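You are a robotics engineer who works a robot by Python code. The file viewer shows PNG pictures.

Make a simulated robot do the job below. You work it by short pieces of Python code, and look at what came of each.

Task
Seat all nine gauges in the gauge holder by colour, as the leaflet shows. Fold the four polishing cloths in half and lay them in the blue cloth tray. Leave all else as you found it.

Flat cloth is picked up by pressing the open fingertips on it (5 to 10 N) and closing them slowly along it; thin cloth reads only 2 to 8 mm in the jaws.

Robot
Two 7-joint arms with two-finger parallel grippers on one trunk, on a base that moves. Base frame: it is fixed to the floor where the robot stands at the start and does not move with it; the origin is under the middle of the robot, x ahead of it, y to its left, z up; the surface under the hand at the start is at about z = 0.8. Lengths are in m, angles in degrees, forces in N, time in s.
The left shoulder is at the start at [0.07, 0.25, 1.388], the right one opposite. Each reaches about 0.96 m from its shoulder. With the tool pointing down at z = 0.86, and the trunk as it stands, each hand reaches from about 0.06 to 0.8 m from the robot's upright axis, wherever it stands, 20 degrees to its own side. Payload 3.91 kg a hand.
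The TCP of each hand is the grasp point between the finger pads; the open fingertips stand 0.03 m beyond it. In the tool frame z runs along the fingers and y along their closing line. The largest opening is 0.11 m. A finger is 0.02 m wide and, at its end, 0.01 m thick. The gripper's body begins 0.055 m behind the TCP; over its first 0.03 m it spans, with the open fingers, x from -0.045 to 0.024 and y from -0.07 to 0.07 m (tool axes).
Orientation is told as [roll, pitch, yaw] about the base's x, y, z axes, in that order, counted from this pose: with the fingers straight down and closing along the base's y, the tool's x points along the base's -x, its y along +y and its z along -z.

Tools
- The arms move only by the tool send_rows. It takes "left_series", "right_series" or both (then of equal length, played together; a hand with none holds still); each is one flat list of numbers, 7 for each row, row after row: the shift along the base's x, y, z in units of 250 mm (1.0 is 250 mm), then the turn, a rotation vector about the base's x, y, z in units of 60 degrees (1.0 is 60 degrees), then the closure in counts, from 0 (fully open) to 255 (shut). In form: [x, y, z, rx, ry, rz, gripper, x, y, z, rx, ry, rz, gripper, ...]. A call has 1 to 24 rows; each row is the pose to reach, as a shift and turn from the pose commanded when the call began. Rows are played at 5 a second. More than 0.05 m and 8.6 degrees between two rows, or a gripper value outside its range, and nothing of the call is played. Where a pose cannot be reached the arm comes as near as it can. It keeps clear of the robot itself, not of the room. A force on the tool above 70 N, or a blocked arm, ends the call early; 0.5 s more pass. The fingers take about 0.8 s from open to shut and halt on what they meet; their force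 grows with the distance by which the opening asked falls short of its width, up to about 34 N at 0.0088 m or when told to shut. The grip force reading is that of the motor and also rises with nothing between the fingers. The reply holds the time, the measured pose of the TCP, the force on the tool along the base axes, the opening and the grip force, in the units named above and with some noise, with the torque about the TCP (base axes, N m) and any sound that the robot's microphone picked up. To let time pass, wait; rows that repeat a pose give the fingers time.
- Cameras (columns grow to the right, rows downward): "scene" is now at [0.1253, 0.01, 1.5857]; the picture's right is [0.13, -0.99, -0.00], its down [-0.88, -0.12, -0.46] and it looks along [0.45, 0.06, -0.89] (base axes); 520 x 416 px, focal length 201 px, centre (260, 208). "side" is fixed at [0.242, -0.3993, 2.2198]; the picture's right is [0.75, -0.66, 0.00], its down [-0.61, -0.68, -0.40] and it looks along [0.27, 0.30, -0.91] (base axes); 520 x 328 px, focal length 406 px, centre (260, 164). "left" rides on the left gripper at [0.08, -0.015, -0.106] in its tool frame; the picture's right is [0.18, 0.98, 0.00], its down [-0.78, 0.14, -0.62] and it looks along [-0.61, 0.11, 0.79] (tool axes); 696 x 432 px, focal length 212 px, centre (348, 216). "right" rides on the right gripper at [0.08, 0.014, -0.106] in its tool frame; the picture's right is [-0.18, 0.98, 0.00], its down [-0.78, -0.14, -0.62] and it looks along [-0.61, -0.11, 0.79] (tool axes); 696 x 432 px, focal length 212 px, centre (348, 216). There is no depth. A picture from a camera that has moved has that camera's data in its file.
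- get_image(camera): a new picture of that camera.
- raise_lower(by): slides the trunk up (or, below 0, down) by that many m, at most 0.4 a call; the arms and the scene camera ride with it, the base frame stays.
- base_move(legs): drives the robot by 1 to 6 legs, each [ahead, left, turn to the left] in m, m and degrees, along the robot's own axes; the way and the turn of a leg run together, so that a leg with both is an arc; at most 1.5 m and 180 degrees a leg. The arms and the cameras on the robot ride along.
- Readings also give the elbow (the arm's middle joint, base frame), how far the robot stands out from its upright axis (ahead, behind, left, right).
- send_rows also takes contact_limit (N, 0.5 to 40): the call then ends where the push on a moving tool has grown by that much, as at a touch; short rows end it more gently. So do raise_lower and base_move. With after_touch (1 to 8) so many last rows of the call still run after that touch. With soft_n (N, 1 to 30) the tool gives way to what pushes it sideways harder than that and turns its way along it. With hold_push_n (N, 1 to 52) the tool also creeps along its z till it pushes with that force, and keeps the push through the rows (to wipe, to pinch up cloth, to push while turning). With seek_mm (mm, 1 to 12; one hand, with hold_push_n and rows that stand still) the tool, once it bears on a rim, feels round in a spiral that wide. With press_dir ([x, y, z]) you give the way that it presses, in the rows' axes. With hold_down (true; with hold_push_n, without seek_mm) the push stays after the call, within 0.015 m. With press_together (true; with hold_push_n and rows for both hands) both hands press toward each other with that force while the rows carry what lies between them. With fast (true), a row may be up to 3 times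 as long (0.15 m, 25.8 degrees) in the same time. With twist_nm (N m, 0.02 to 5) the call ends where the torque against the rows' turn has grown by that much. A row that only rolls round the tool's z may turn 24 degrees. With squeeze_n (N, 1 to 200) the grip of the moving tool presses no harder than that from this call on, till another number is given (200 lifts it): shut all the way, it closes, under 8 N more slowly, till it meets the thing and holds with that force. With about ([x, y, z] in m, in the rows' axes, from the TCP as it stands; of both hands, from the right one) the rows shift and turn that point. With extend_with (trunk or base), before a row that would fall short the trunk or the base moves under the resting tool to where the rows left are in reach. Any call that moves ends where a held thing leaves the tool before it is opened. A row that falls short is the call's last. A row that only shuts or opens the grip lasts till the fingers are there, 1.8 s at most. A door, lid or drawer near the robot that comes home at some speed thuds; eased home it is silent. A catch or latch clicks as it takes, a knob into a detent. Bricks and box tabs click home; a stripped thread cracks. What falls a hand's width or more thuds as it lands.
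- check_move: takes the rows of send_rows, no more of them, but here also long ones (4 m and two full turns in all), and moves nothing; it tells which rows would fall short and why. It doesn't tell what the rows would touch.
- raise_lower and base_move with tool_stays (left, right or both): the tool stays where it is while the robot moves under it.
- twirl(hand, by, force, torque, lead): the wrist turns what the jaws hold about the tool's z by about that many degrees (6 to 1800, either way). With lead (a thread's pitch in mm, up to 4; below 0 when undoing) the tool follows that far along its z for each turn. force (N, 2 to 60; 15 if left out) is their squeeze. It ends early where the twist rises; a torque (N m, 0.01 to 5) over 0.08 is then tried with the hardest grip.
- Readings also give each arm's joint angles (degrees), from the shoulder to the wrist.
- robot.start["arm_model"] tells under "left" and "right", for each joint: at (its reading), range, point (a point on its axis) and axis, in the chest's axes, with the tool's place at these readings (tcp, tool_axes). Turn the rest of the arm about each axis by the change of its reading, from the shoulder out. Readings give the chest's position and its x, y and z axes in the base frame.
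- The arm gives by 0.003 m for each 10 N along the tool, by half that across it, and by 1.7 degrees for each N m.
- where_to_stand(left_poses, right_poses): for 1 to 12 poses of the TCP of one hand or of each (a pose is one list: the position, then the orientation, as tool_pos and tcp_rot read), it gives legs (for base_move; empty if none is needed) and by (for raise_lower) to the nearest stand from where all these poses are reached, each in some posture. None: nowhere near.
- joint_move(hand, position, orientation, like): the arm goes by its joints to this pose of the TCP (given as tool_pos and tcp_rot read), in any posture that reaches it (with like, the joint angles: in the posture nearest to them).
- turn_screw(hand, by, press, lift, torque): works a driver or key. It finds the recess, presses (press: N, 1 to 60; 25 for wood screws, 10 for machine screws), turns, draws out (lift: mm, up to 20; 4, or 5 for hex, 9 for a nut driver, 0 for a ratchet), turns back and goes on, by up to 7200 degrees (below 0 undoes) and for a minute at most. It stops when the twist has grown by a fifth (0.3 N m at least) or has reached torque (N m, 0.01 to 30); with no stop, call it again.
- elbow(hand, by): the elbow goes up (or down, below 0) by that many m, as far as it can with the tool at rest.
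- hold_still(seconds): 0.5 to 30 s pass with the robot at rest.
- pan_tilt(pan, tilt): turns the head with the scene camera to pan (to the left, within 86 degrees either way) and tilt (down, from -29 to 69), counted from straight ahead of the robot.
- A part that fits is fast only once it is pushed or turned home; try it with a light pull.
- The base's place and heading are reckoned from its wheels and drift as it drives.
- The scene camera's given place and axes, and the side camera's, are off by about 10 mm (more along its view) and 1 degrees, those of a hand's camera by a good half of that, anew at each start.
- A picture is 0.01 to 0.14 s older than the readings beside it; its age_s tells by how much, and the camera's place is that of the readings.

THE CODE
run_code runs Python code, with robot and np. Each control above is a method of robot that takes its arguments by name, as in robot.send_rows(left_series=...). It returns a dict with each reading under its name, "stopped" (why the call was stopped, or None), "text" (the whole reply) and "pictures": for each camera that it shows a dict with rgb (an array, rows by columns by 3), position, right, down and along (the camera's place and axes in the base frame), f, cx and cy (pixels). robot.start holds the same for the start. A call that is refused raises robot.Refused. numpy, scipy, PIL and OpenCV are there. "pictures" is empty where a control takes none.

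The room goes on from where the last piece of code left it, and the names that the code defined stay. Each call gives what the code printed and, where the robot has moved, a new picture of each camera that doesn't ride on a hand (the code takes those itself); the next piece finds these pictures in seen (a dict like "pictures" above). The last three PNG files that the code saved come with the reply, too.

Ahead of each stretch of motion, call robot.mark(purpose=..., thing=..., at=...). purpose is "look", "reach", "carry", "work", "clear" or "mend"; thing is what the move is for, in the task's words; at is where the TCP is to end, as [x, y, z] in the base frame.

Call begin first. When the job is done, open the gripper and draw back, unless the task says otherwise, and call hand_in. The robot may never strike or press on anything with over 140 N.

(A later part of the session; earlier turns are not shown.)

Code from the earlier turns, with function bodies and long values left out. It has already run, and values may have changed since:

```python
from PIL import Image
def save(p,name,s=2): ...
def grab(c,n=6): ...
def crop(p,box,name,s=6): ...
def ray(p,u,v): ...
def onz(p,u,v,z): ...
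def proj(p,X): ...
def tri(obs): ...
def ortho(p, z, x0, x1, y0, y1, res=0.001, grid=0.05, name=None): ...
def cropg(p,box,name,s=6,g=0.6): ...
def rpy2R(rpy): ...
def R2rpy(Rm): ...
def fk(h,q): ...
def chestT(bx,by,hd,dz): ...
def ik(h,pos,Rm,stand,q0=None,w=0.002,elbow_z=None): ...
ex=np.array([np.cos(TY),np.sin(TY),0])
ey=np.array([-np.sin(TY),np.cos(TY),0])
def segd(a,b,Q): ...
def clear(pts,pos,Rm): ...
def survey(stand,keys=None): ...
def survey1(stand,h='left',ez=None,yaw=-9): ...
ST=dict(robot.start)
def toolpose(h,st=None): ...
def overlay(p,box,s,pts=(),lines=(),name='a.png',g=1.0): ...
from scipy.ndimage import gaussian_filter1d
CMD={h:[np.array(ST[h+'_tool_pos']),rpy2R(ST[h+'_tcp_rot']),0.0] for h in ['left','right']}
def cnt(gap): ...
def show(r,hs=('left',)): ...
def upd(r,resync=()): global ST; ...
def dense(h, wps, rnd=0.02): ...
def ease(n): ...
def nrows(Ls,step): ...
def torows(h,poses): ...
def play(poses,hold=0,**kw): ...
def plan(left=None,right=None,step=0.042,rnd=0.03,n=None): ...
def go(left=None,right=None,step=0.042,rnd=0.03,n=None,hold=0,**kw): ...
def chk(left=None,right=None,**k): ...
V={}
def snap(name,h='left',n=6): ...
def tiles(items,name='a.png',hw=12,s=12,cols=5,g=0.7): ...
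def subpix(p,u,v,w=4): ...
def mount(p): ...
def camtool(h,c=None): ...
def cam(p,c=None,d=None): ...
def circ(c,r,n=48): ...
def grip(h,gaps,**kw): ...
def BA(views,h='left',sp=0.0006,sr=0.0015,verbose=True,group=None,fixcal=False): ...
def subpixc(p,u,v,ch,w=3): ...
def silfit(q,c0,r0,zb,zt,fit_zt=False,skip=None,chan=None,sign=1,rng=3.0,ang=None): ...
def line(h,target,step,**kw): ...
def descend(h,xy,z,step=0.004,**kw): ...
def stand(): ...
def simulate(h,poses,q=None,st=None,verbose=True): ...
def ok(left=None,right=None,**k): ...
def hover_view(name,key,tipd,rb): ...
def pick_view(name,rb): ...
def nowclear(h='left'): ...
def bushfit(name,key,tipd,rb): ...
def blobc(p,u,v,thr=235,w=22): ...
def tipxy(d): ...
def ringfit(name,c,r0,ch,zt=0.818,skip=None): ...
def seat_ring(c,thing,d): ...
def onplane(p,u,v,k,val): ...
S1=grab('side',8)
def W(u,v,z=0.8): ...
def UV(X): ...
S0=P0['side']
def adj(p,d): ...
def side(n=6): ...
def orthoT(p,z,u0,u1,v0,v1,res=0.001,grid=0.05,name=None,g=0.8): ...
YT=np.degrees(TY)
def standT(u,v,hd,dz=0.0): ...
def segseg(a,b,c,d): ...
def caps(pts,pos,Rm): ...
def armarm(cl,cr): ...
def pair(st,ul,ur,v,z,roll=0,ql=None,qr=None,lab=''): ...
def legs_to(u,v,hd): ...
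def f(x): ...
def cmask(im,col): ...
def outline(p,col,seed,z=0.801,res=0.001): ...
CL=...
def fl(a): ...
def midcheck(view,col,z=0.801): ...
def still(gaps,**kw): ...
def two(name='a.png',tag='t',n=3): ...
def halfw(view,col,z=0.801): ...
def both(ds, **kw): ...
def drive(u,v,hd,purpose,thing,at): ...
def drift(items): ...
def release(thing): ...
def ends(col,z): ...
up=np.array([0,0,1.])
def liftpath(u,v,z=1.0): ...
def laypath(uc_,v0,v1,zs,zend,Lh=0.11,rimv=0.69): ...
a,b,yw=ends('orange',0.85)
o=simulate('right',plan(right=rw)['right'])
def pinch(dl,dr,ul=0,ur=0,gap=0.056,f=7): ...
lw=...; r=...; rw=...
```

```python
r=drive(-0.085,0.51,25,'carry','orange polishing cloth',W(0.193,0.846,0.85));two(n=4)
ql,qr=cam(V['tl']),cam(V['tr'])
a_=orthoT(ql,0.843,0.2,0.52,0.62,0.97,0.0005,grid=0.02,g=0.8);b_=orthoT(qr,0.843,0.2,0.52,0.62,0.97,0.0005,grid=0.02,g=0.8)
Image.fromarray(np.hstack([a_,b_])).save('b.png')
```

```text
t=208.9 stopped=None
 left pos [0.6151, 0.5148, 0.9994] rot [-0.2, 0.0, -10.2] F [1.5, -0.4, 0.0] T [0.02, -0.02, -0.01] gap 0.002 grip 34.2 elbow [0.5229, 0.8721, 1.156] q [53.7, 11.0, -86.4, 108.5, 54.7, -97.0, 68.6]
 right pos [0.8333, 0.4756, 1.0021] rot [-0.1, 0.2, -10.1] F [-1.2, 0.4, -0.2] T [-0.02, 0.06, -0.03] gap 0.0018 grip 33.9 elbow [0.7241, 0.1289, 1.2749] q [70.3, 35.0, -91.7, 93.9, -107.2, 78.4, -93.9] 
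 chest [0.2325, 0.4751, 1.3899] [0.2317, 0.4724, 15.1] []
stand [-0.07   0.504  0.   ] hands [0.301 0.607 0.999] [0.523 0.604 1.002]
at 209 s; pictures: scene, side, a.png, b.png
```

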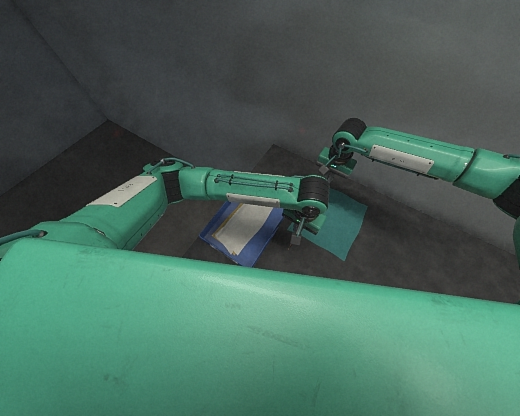

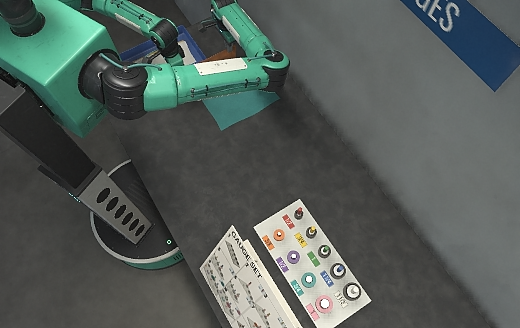

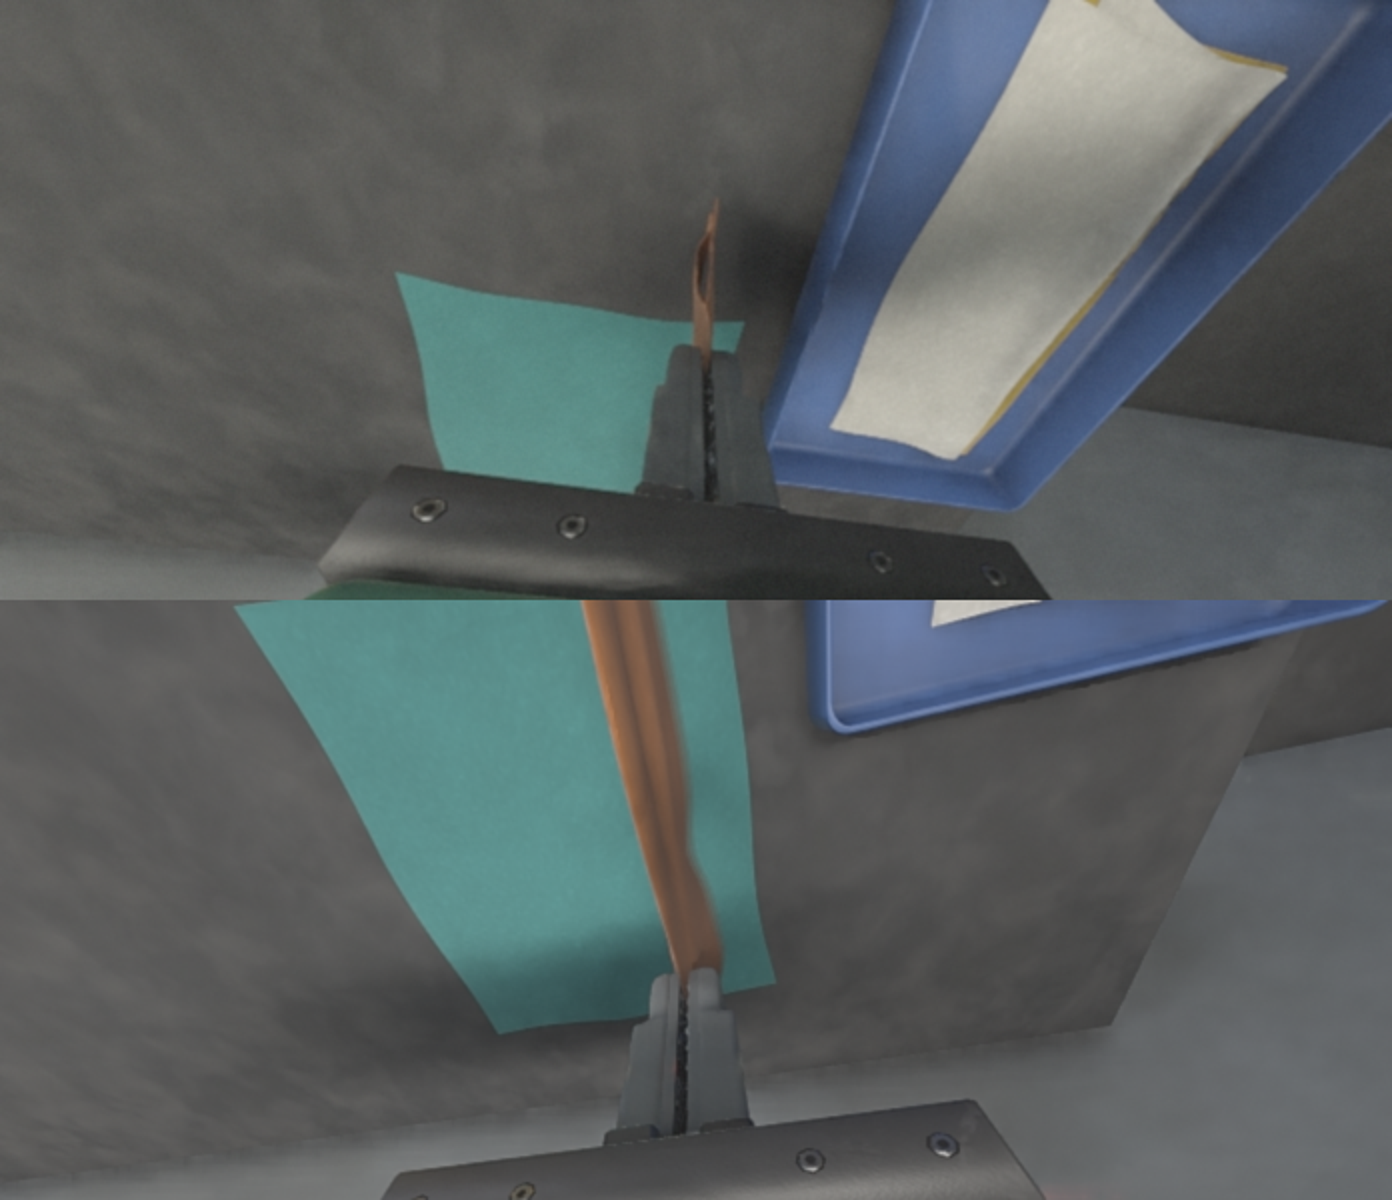

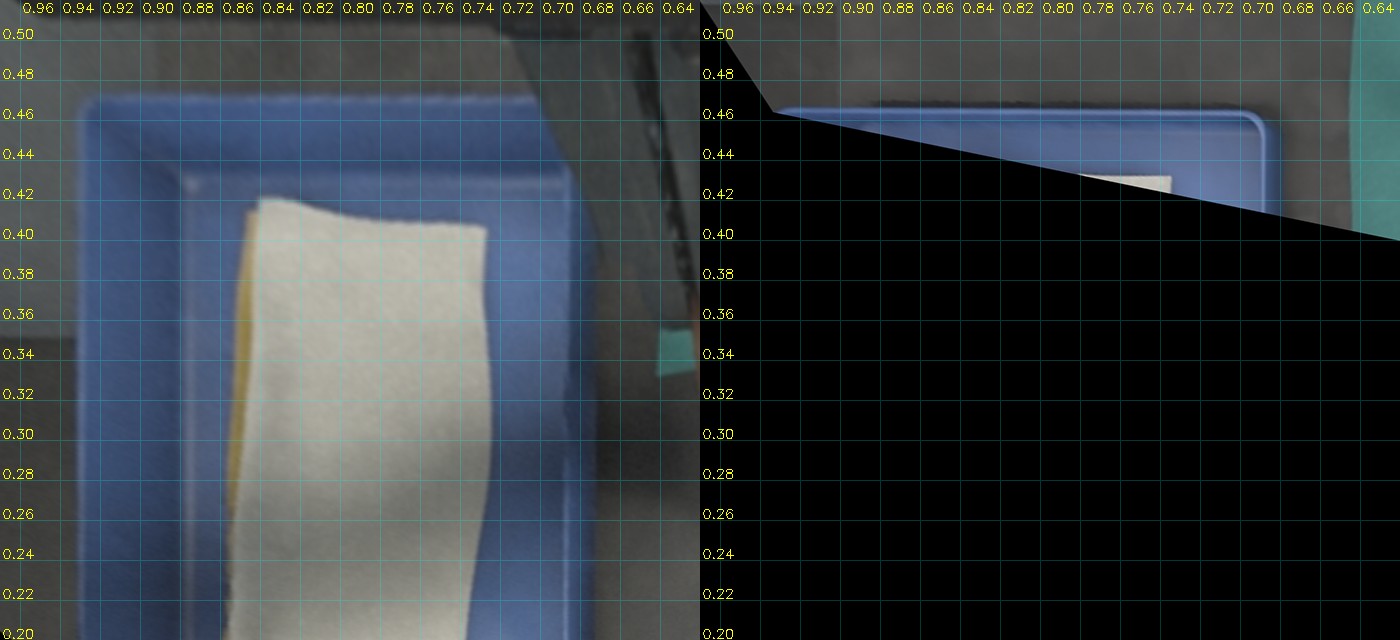

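```python
def laypath(uc_,v0,v1,zs,zend,Lh=0.11,rimv=0.687,slack=0.0015):
    zt=zs+Lh+0.03
    pts=[(rimv-0.025,0.993),(rimv+0.008,0.978),(v0,zt),(v0+0.038,zt-0.02),(v1,zend)]
    sep=np.linalg.norm((CMD['right'][0]-CMD['left'][0])[:2])-slack
    return [[(W(uc_+s_*sep/2,v,z+dz),[0,0,YT],None) for v,z in pts] for s_,dz in ((-1,0),(1,0.003))]
lw,rw=laypath(0.303,0.712,0.846,0.803,0.851)
if ok(lw,rw):
    robot.mark(purpose='carry',thing='orange polishing cloth',at=fl(lw[-1][0]))
    r=go(lw,rw,step=0.0195,rnd=0.012);show(r,('left','right'));two()
```

```text
t=216.9 stopped=None
 left pos [0.547, 0.767, 0.8511] rot [0.2, 0.0, -9.3] F [0.1, -0.1, 0.4] T [-0.01, 0.0, -0.01] gap 0.002 grip 33.5 elbow [0.3549, 1.0512, 1.1819] q [44.7, 46.0, -93.5, 111.0, 45.2, -70.3, 49.9]
 right pos [0.7647, 0.7313, 0.854] rot [-0.2, -0.1, -9.3] F [-0.1, -0.2, -0.1] T [0.01, 0.02, -0.01] gap 0.0018 grip 34.1 elbow [0.6708, 0.398, 1.1851] q [59.1, -5.9, -96.2, 50.7, -113.6, 69.2, -92.9] 
 chest [0.2313, 0.4766, 1.39] [0.2316, 0.4723, 15.1] ["left joints allow a turn about the tool's z of: [250.0, -200.0]", "right joints allow a turn about the tool's z of: [280.0, -80.0]"]
at 217 s; pictures: scene, side, a.png
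```

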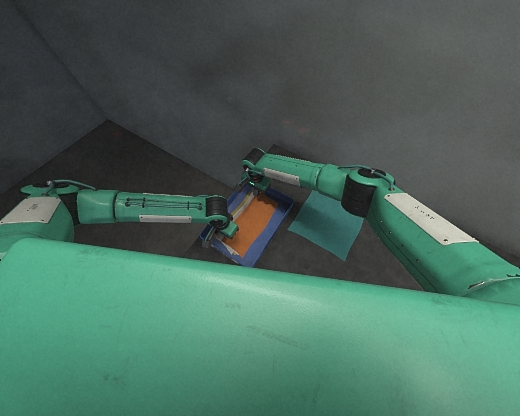

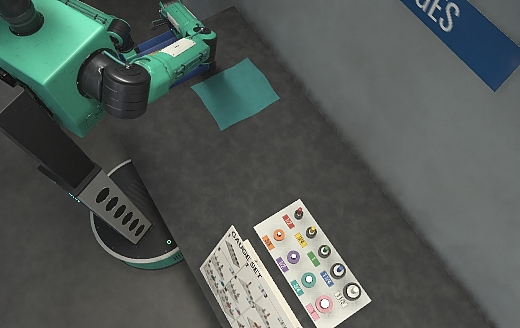

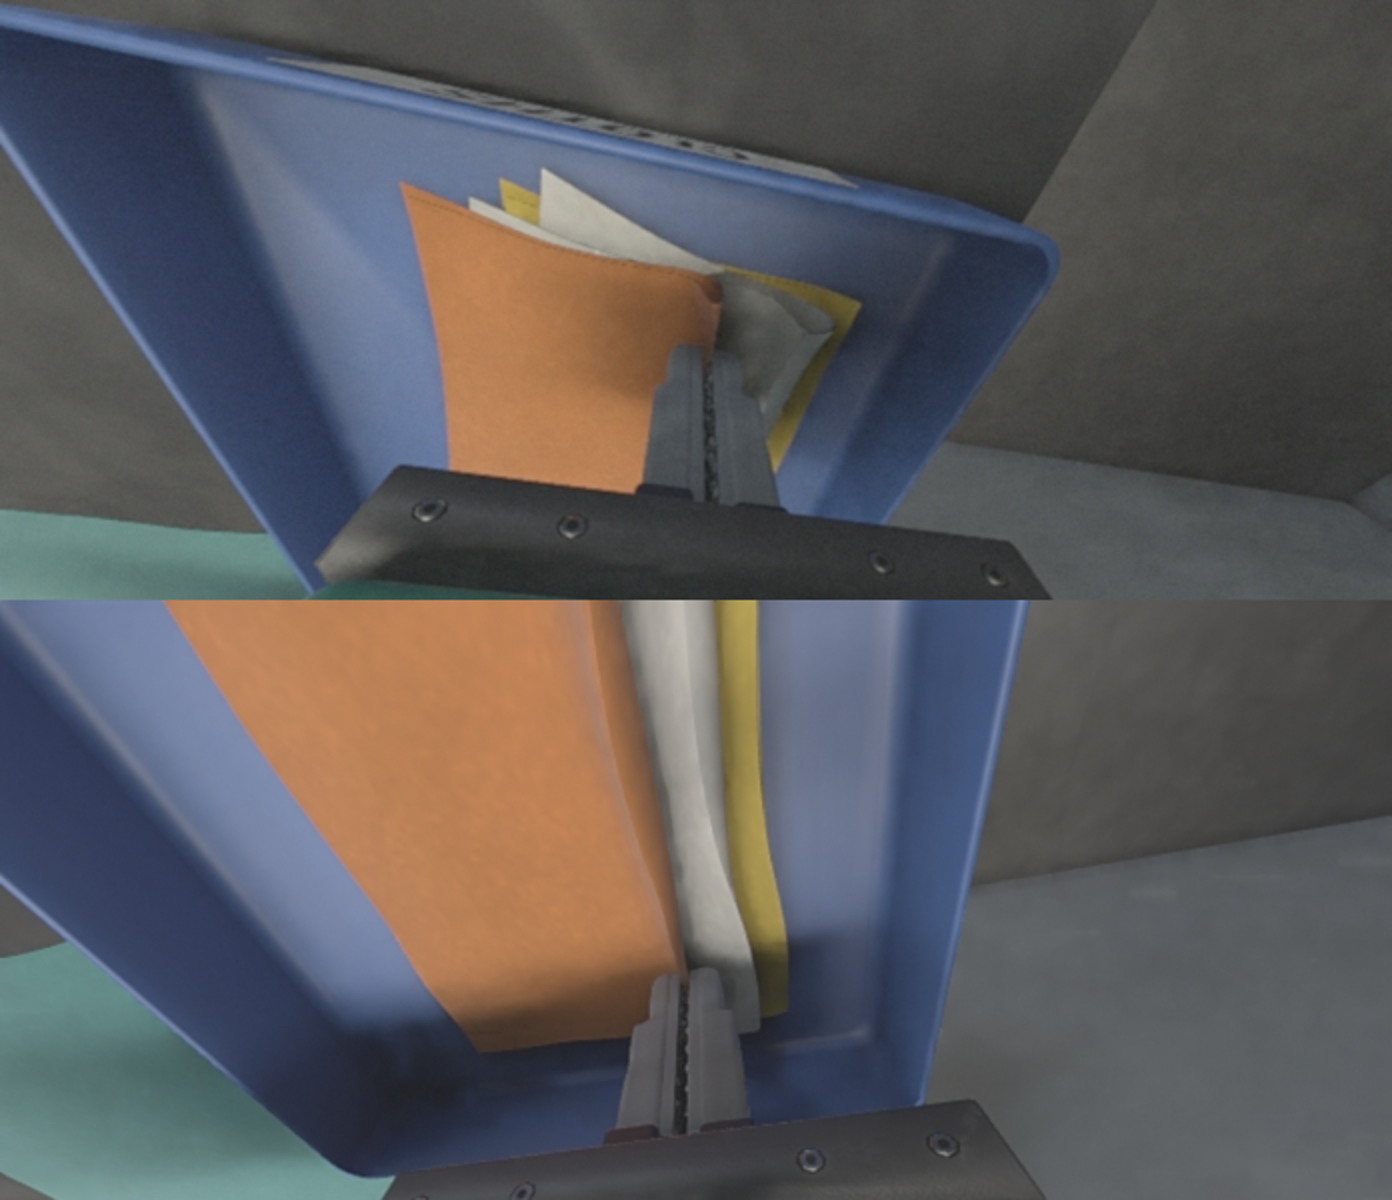

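```python
r=release('orange polishing cloth');show(r,('left','right'));two('b.png',tag='oo',n=3)
uc,vc,sl=CL['teal'];uc=0.506-0.005;vc=vc-0.001
a,b=W(uc-0.109,vc,0.85),W(uc+0.109,vc,0.85)
lw=[(a+up*0.075+ey*0.11-ex*0.06,[0,0,YT],0.056),(a,None,0.056)];rw=[(b+up*0.075+ey*0.11-ex*0.06,[0,0,YT],0.056),(b,None,0.056)]
if ok(lw+[(a-up*0.02,None,None)],rw+[(b-up*0.02,None,None)]):
    robot.mark(purpose='reach',thing='teal polishing cloth',at=fl(a-up*0.02))
    r=go(lw,rw);show(r,('left','right'));two(tag='e',n=5)
    dl=midcheck('el','teal');dr=midcheck('er','teal')
    for k in ('el','er'):
        q=cam(V[k]);t=UV(q['tp']);im=orthoT(q,0.801,t[0]-0.06,t[0]+0.06,t[1]-0.003,t[1]+0.003,0.0005,grid=0,g=0.6).astype(float);ch=gaussian_filter1d((im[...,1]-im[...,0]).mean(1),2);g=np.gradient(ch)
        print(k,'end edge at du',0.06-0.0005*(np.argmin(g) if k=='el' else np.argmax(g)))
```

```text
t=219.3 stopped=None
 left pos [0.5452, 0.7593, 0.9355] rot [-0.2, 0.0, -9.3] F [0.0, 0.0, 0.1] T [0.0, 0.01, 0.0] gap 0.0498 grip 0.0 elbow [0.3581, 1.068, 1.2129] q [50.2, 49.0, -90.8, 121.9, 50.8, -78.4, 52.6]
 right pos [0.7625, 0.724, 0.9388] rot [0.1, -0.2, -9.2] F [0.0, 0.1, -0.2] T [-0.02, 0.0, 0.0] gap 0.0498 grip 0.0 elbow [0.7049, 0.366, 1.224] q [65.5, -0.2, -94.2, 65.7, -111.5, 76.4, -86.2] 
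 chest [0.2312, 0.4772, 1.3908] [0.2316, 0.4723, 15.1] ["left joints allow a turn about the tool's z of: [250.0, -190.0]", "right joints allow a turn about the tool's z of: [280.0, -80.0]"]
t=223.0 stopped=None
 left pos [0.691, 0.4143, 0.8498] rot [0.0, 0.0, -9.2] F [-0.1, -0.2, -0.1] T [0.03, -0.01, 0.0] gap 0.0559 grip 0.0 elbow [0.528, 0.7391, 1.1238] q [47.7, -7.5, -92.6, 69.0, 48.9, -79.0, 57.2]
 right pos [0.9058, 0.3791, 0.8505] rot [0.1, 0.1, -9.2] F [-0.3, 0.0, -0.1] T [0.01, -0.03, 0.0] gap 0.0559 grip 0.1 elbow [0.6989, 0.1231, 1.2191] q [59.9, 34.7, -93.4, 69.4, -107.7, 62.5, -115.8] 
 chest [0.2324, 0.4728, 1.3901] [0.2316, 0.4723, 15.1] ["left joints allow a turn about the tool's z of: [240.0, -130.0]", "right joints allow a turn about the tool's z of: [300.0, -50.0]"]
el tcp [0.3923 0.5205 0.8498] mid offset,width [[0.0038, 0.2475], [0.0035, 0.245], [0.003, 0.244]]
er tcp [0.61   0.5205 0.8505] mid offset,width [[0.0035, 0.253], [0.005, 0.255], [0.0065, 0.258]]
el end edge at du -0.035
er end edge at du 0.034999999999999996
at 223 s; pictures: scene, side, b.png, a.png
```

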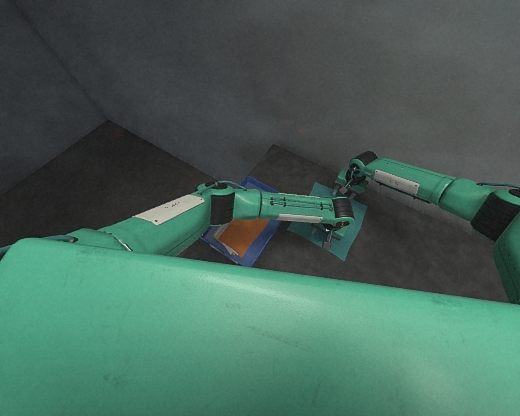

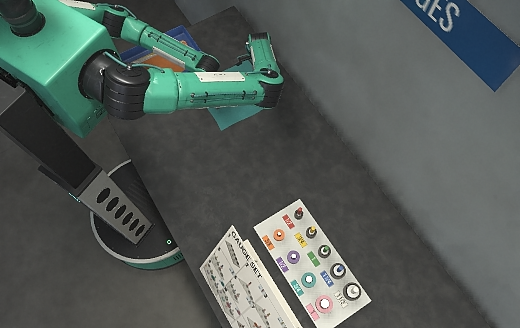

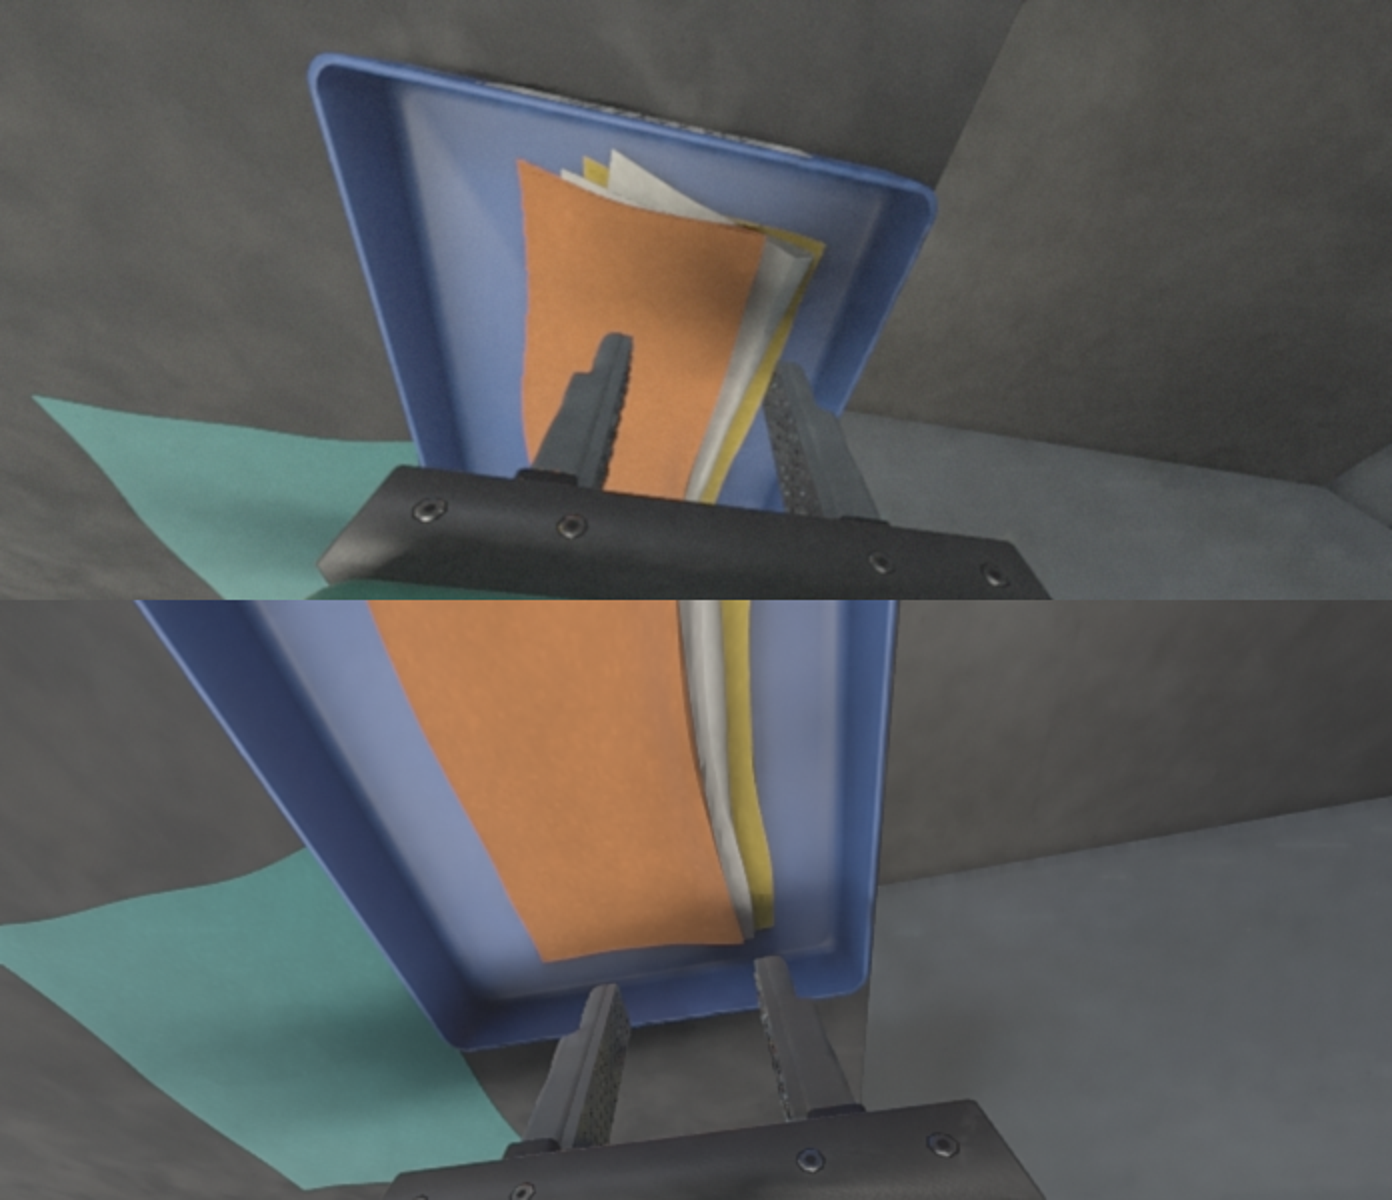

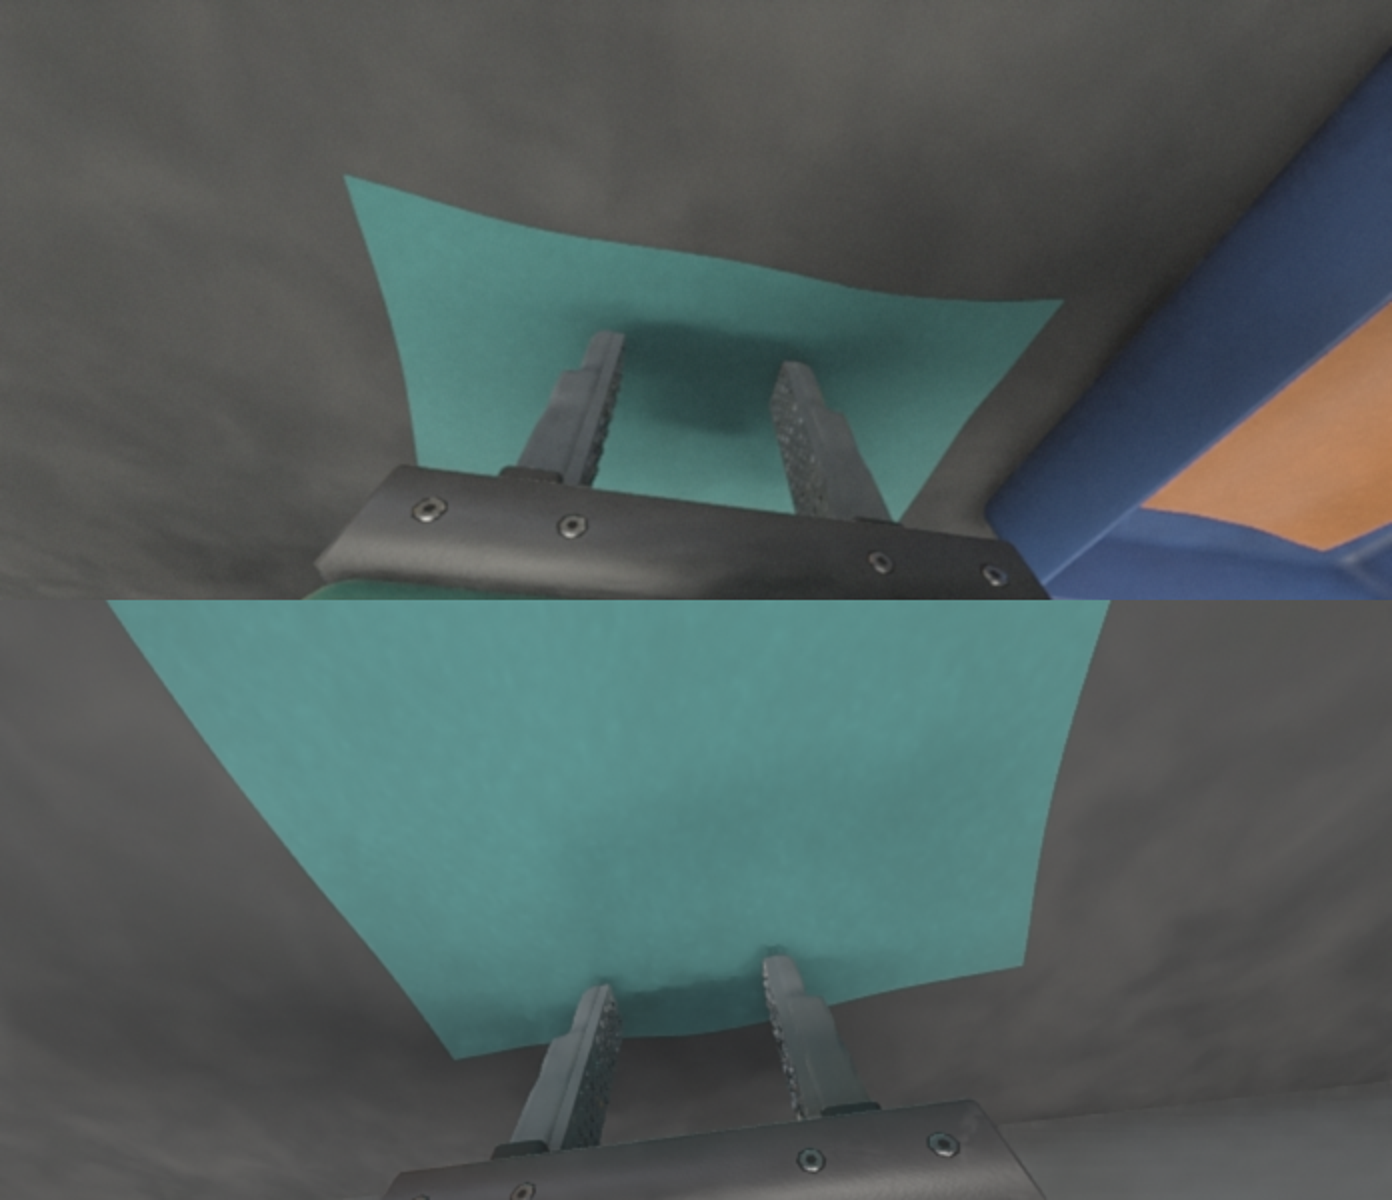

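```python
robot.mark(purpose='work',thing='teal polishing cloth',at=fl(a-up*0.02))
r=pinch(0.003,0.004,-0.002,0.002)
if r['stopped'] and max(r['left_finger_gap'],r['right_finger_gap'])<0.008:
    r=still([0,0]);show(r,('left','right'))
two('b.png',tag='e2');halfw('e2l','teal');halfw('e2r','teal')
if min(r['left_finger_gap'],r['right_finger_gap'])>0.001 and max(r['left_finger_gap'],r['right_finger_gap'])<0.01 and min(r['left_grip_force'],r['right_grip_force'])>20:
    lw,rw=liftpath(0.42,0.575)
    if ok(lw,rw):
        robot.mark(purpose='work',thing='teal polishing cloth',at=fl(lw[-1][0]))
        r=go(lw,rw,step=0.022);show(r,('left','right'));two()
```

```text
t=224.7 stopped=None
 left pos [0.6887, 0.4175, 0.8314] rot [0.0, 0.2, -9.2] F [-2.0, 1.2, 6.0] T [0.07, 0.06, 0.01] gap 0.0559 grip 0.1 elbow [0.5219, 0.7359, 1.1181] q [46.3, -7.8, -92.9, 66.5, 48.2, -77.3, 55.9]
 right pos [0.9081, 0.383, 0.8355] rot [0.4, 0.1, -9.2] F [-1.5, -0.4, 6.1] T [0.1, 0.01, 0.03] gap 0.0554 grip 0.1 elbow [0.698, 0.1339, 1.2101] q [58.9, 32.9, -93.3, 66.0, -107.3, 61.1, -117.4] 
 chest [0.2309, 0.473, 1.3899] [0.2316, 0.4723, 15.1] ["left joints allow a turn about the tool's z of: [240.0, -120.0]", "right joints allow a turn about the tool's z of: [300.0, -50.0]"]
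t=234.7 stopped=None
 left pos [0.6893, 0.4167, 0.8316] rot [-0.2, 0.2, -9.5] F [0.0, -0.2, 7.0] T [0.01, 0.05, 0.01] gap 0.002 grip 33.5 elbow [0.5221, 0.7359, 1.117] q [46.2, -7.8, -92.7, 66.4, 48.1, -77.2, 55.4]
 right pos [0.9084, 0.3842, 0.8358] rot [0.1, -0.1, -9.0] F [0.6, 1.4, 6.8] T [0.03, -0.03, 0.0] gap 0.0018 grip 34.1 elbow [0.699, 0.1363, 1.2101] q [58.9, 32.7, -93.4, 65.9, -107.5, 61.2, -117.3] 
 chest [0.2311, 0.4732, 1.3901] [0.2316, 0.4723, 15.1] ["left joints allow a turn about the tool's z of: [240.0, -120.0]", "right joints allow a turn about the tool's z of: [300.0, -50.0]"]
e2l left half 0.1080 right half 0.1035
e2r left half 0.1095 right half 0.1085
t=237.6 stopped=None
 left pos [0.6179, 0.4821, 0.9966] rot [0.2, -0.3, -9.2] F [1.0, -0.3, -0.3] T [0.0, -0.07, -0.01] gap 0.002 grip 34.1 elbow [0.532, 0.842, 1.152] q [53.2, 6.5, -86.9, 105.0, 53.5, -97.5, 70.6]
 right pos [0.8363, 0.4437, 0.9989] rot [-0.1, 0.2, -9.5] F [-1.1, 0.1, 0.2] T [0.02, 0.07, 0.0] gap 0.0018 grip 34.0 elbow [0.714, 0.1029, 1.2771] q [69.5, 38.8, -91.3, 95.5, -107.5, 77.7, -96.5] 
 chest [0.2321, 0.4735, 1.3901] [0.2316, 0.4723, 15.1] ["left joints allow a turn about the tool's z of: [260.0, -120.0]", "right joints allow a turn about the tool's z of: [300.0, -70.0]"]
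at 238 s; pictures: scene, side, b.png, a.png
```

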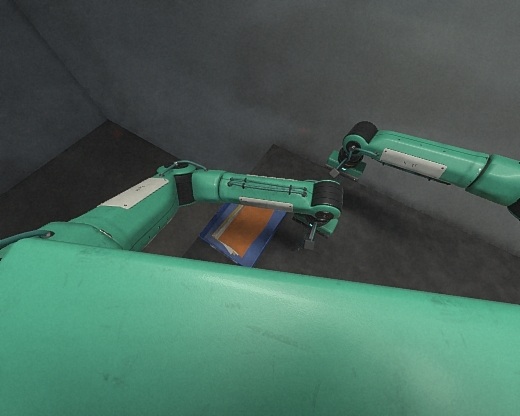

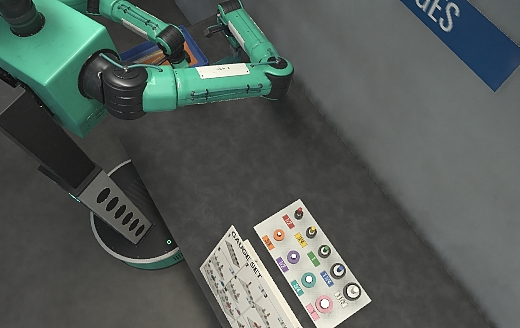

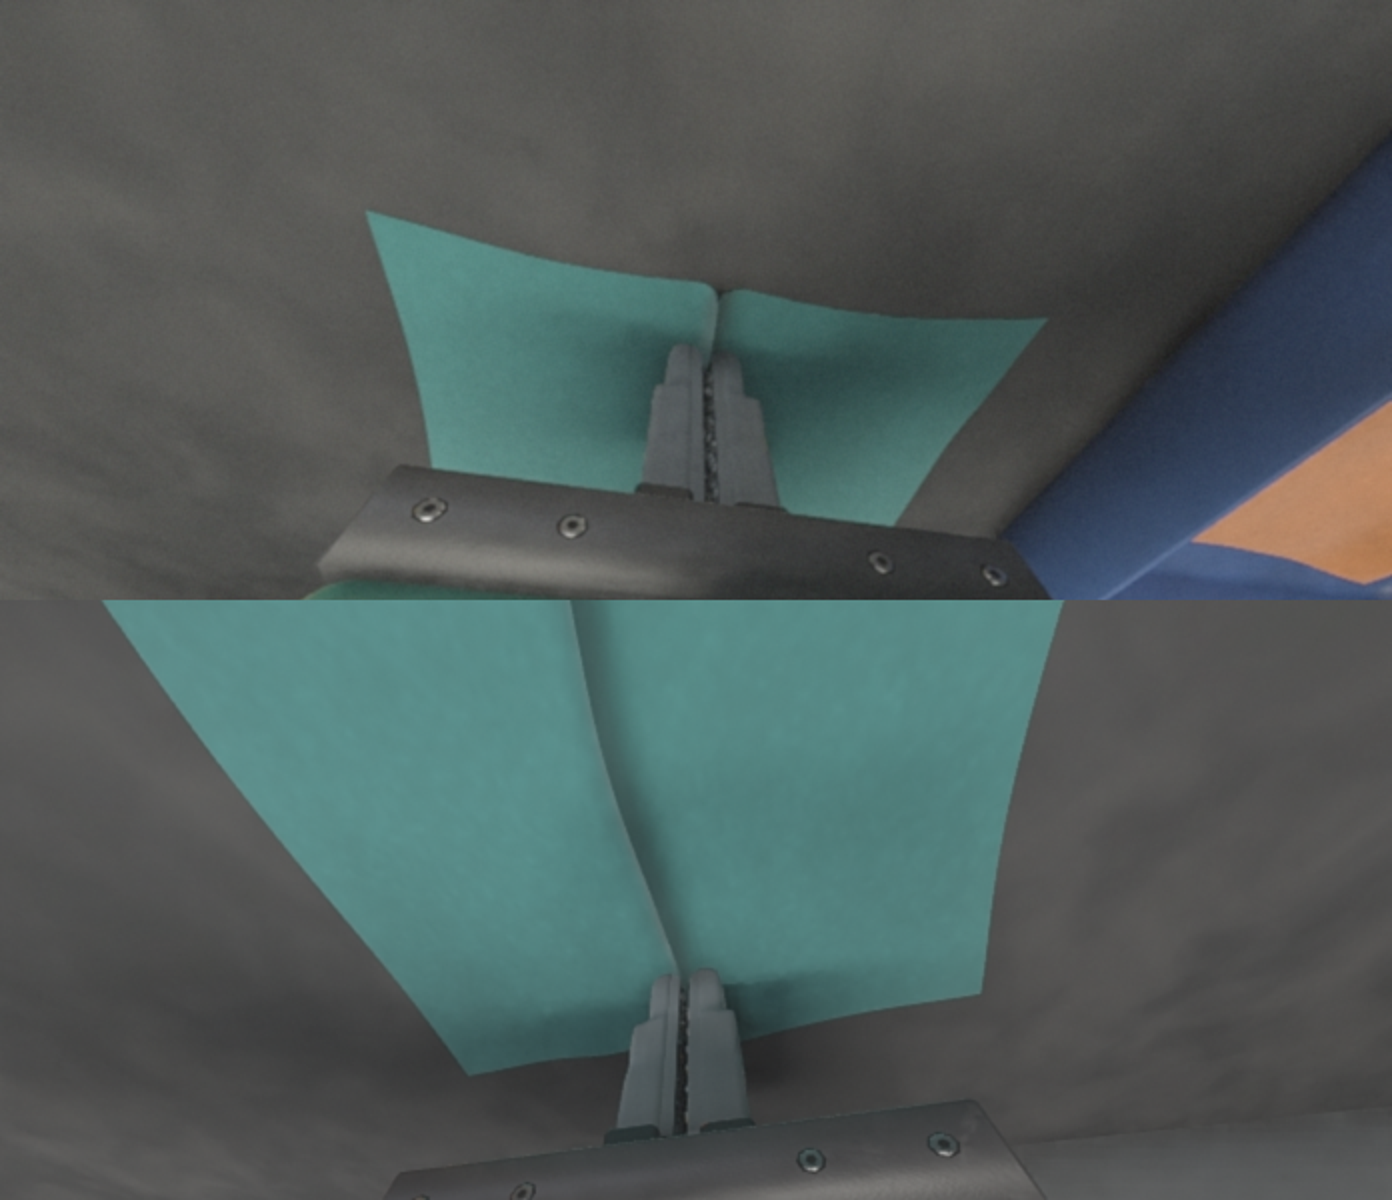

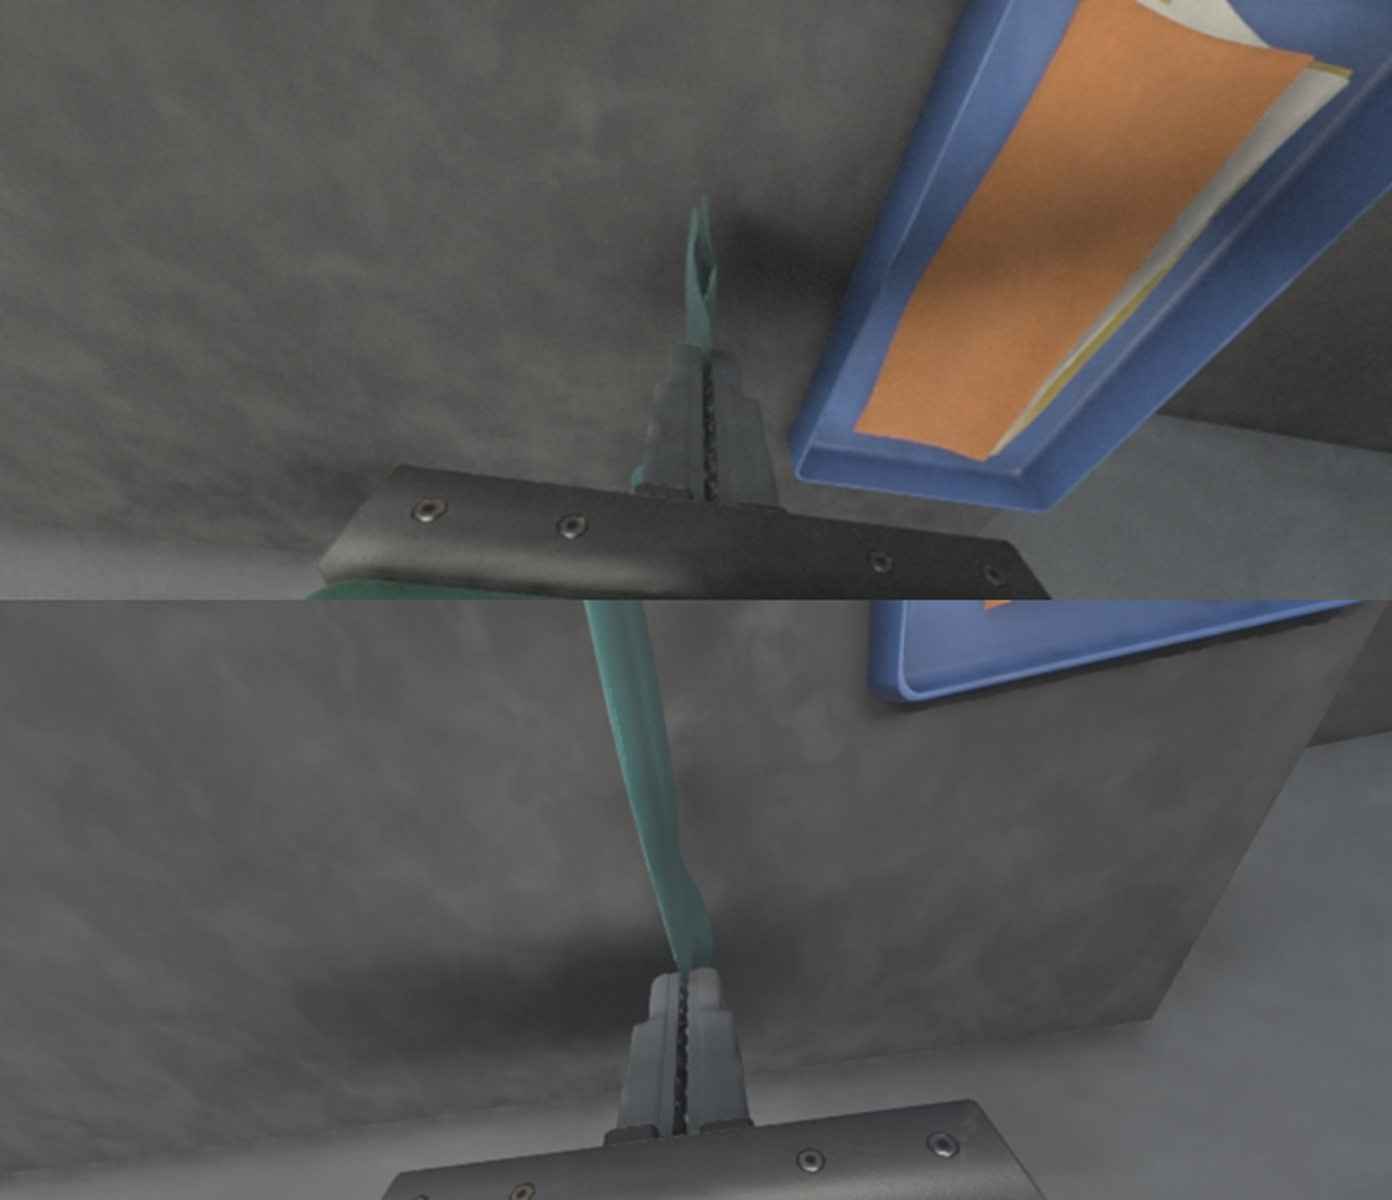

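```python
for h in ('left','right'): CMD[h][0][2]=ST[h+'_tool_pos'][2]
lw,rw=laypath(0.303,0.707,0.838,0.803,0.855)
if ok(lw,rw):
    robot.mark(purpose='carry',thing='teal polishing cloth',at=fl(lw[-1][0]))
    r=go(lw,rw,step=0.0195,rnd=0.012);show(r,('left','right'));two()
```

```text
t=244.0 stopped=None
 left pos [0.5456, 0.7603, 0.8551] rot [0.3, 0.1, -9.2] F [-0.2, -0.1, 0.0] T [-0.01, -0.03, -0.01] gap 0.002 grip 33.8 elbow [0.3588, 1.049, 1.1818] q [45.3, 45.4, -94.1, 111.8, 45.0, -71.2, 51.2]
 right pos [0.7628, 0.7217, 0.8579] rot [-0.2, 0.1, -9.5] F [-0.3, 0.1, 0.1] T [-0.03, -0.01, 0.01] gap 0.0018 grip 34.0 elbow [0.676, 0.3851, 1.1849] q [59.1, -3.8, -95.7, 54.1, -114.2, 70.1, -91.5] 
 chest [0.2311, 0.4766, 1.3899] [0.2316, 0.4723, 15.1] ["left joints allow a turn about the tool's z of: [250.0, -190.0]", "right joints allow a turn about the tool's z of: [280.0, -80.0]"]
at 244 s; pictures: scene, side, a.png
```

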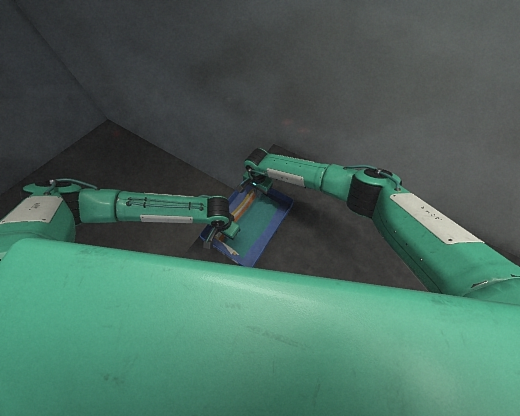

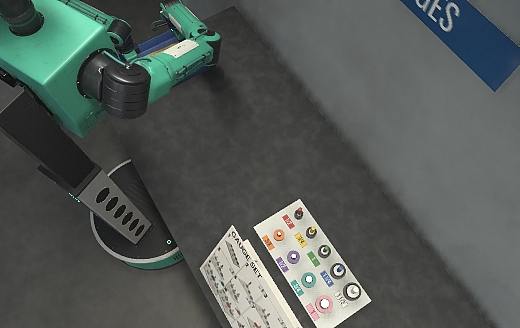

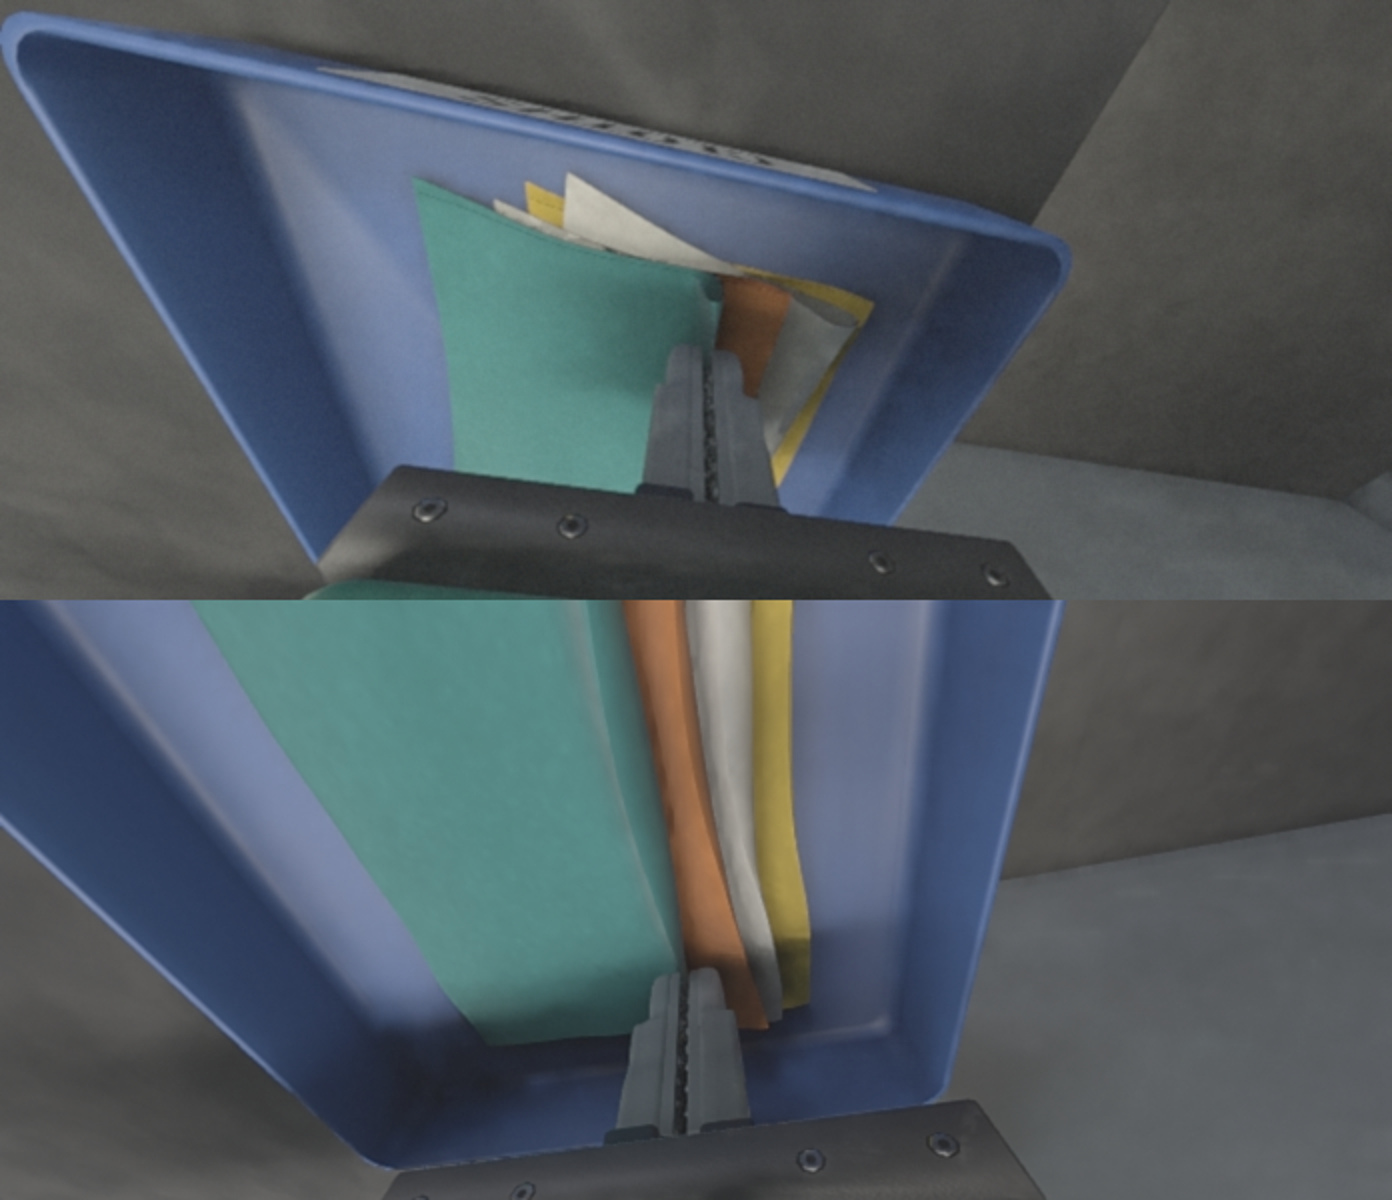

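```python
r=release('teal polishing cloth');two('b.png',tag='f',n=3)
lw=[(W(0.19,0.86,1.03),None,0.11)];rw=[(W(0.40,0.52,1.04),None,0.11)]
if ok(lw,rw):
    robot.mark(purpose='clear',thing='teal polishing cloth',at=fl(lw[-1][0]))
    r=go(lw,rw);show(r,('left','right'))
Sf=side(8);Cf=grab('scene',8)
A=Image.fromarray(np.clip(Sf['rgb'],0,255).astype(np.uint8)).crop((190,190,390,328)).resize((1200,828),Image.BICUBIC);A.save('c.png')
ql=cam(snap('fin','left',5))
orthoT(ql,0.812,0.10,0.50,0.66,0.96,0.0004,grid=0.05,name='a.png')
d=np.abs(Sf['rgb']-S1['rgb']).mean(2);print('holder corner now/start',subpix(Sf,899/3,597/3,3),subpix(S0,899/3,597/3,3),'leaflet',subpix(Sf,232.5,225,3),subpix(S0,232.5,225,3))
```

```text
t=249.1 stopped=None
 left pos [0.5457, 0.7817, 1.0305] rot [0.2, -0.2, -9.2] F [0.0, 0.2, -0.1] T [-0.02, -0.01, 0.0] gap 0.1088 grip 0.1 elbow [0.3482, 1.094, 1.263] q [58.6, 55.1, -86.2, 130.8, 61.5, -85.1, 52.0]
 right pos [0.6985, 0.4097, 1.0403] rot [-0.2, 0.2, -9.7] F [0.0, 0.3, -0.1] T [-0.04, 0.0, 0.01] gap 0.1088 grip 0.0 elbow [0.6871, 0.0428, 1.289] q [69.1, 48.4, -92.9, 123.0, -111.8, 82.5, -78.7] 
 chest [0.2311, 0.4751, 1.3894] [0.2316, 0.4723, 15.1] ["left joints allow a turn about the tool's z of: [230.0, -140.0]", "right joints allow a turn about the tool's z of: [270.0, -100.0]"]
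holder corner now/start (np.float32(299.40228), np.float32(198.7917)) (np.float32(299.41745), np.float32(198.77158)) leaflet (np.float32(232.27008), np.float32(224.856)) (np.float32(232.42224), np.float32(224.85307))
at 249 s; pictures: scene, side, b.png, c.png, a.png
```

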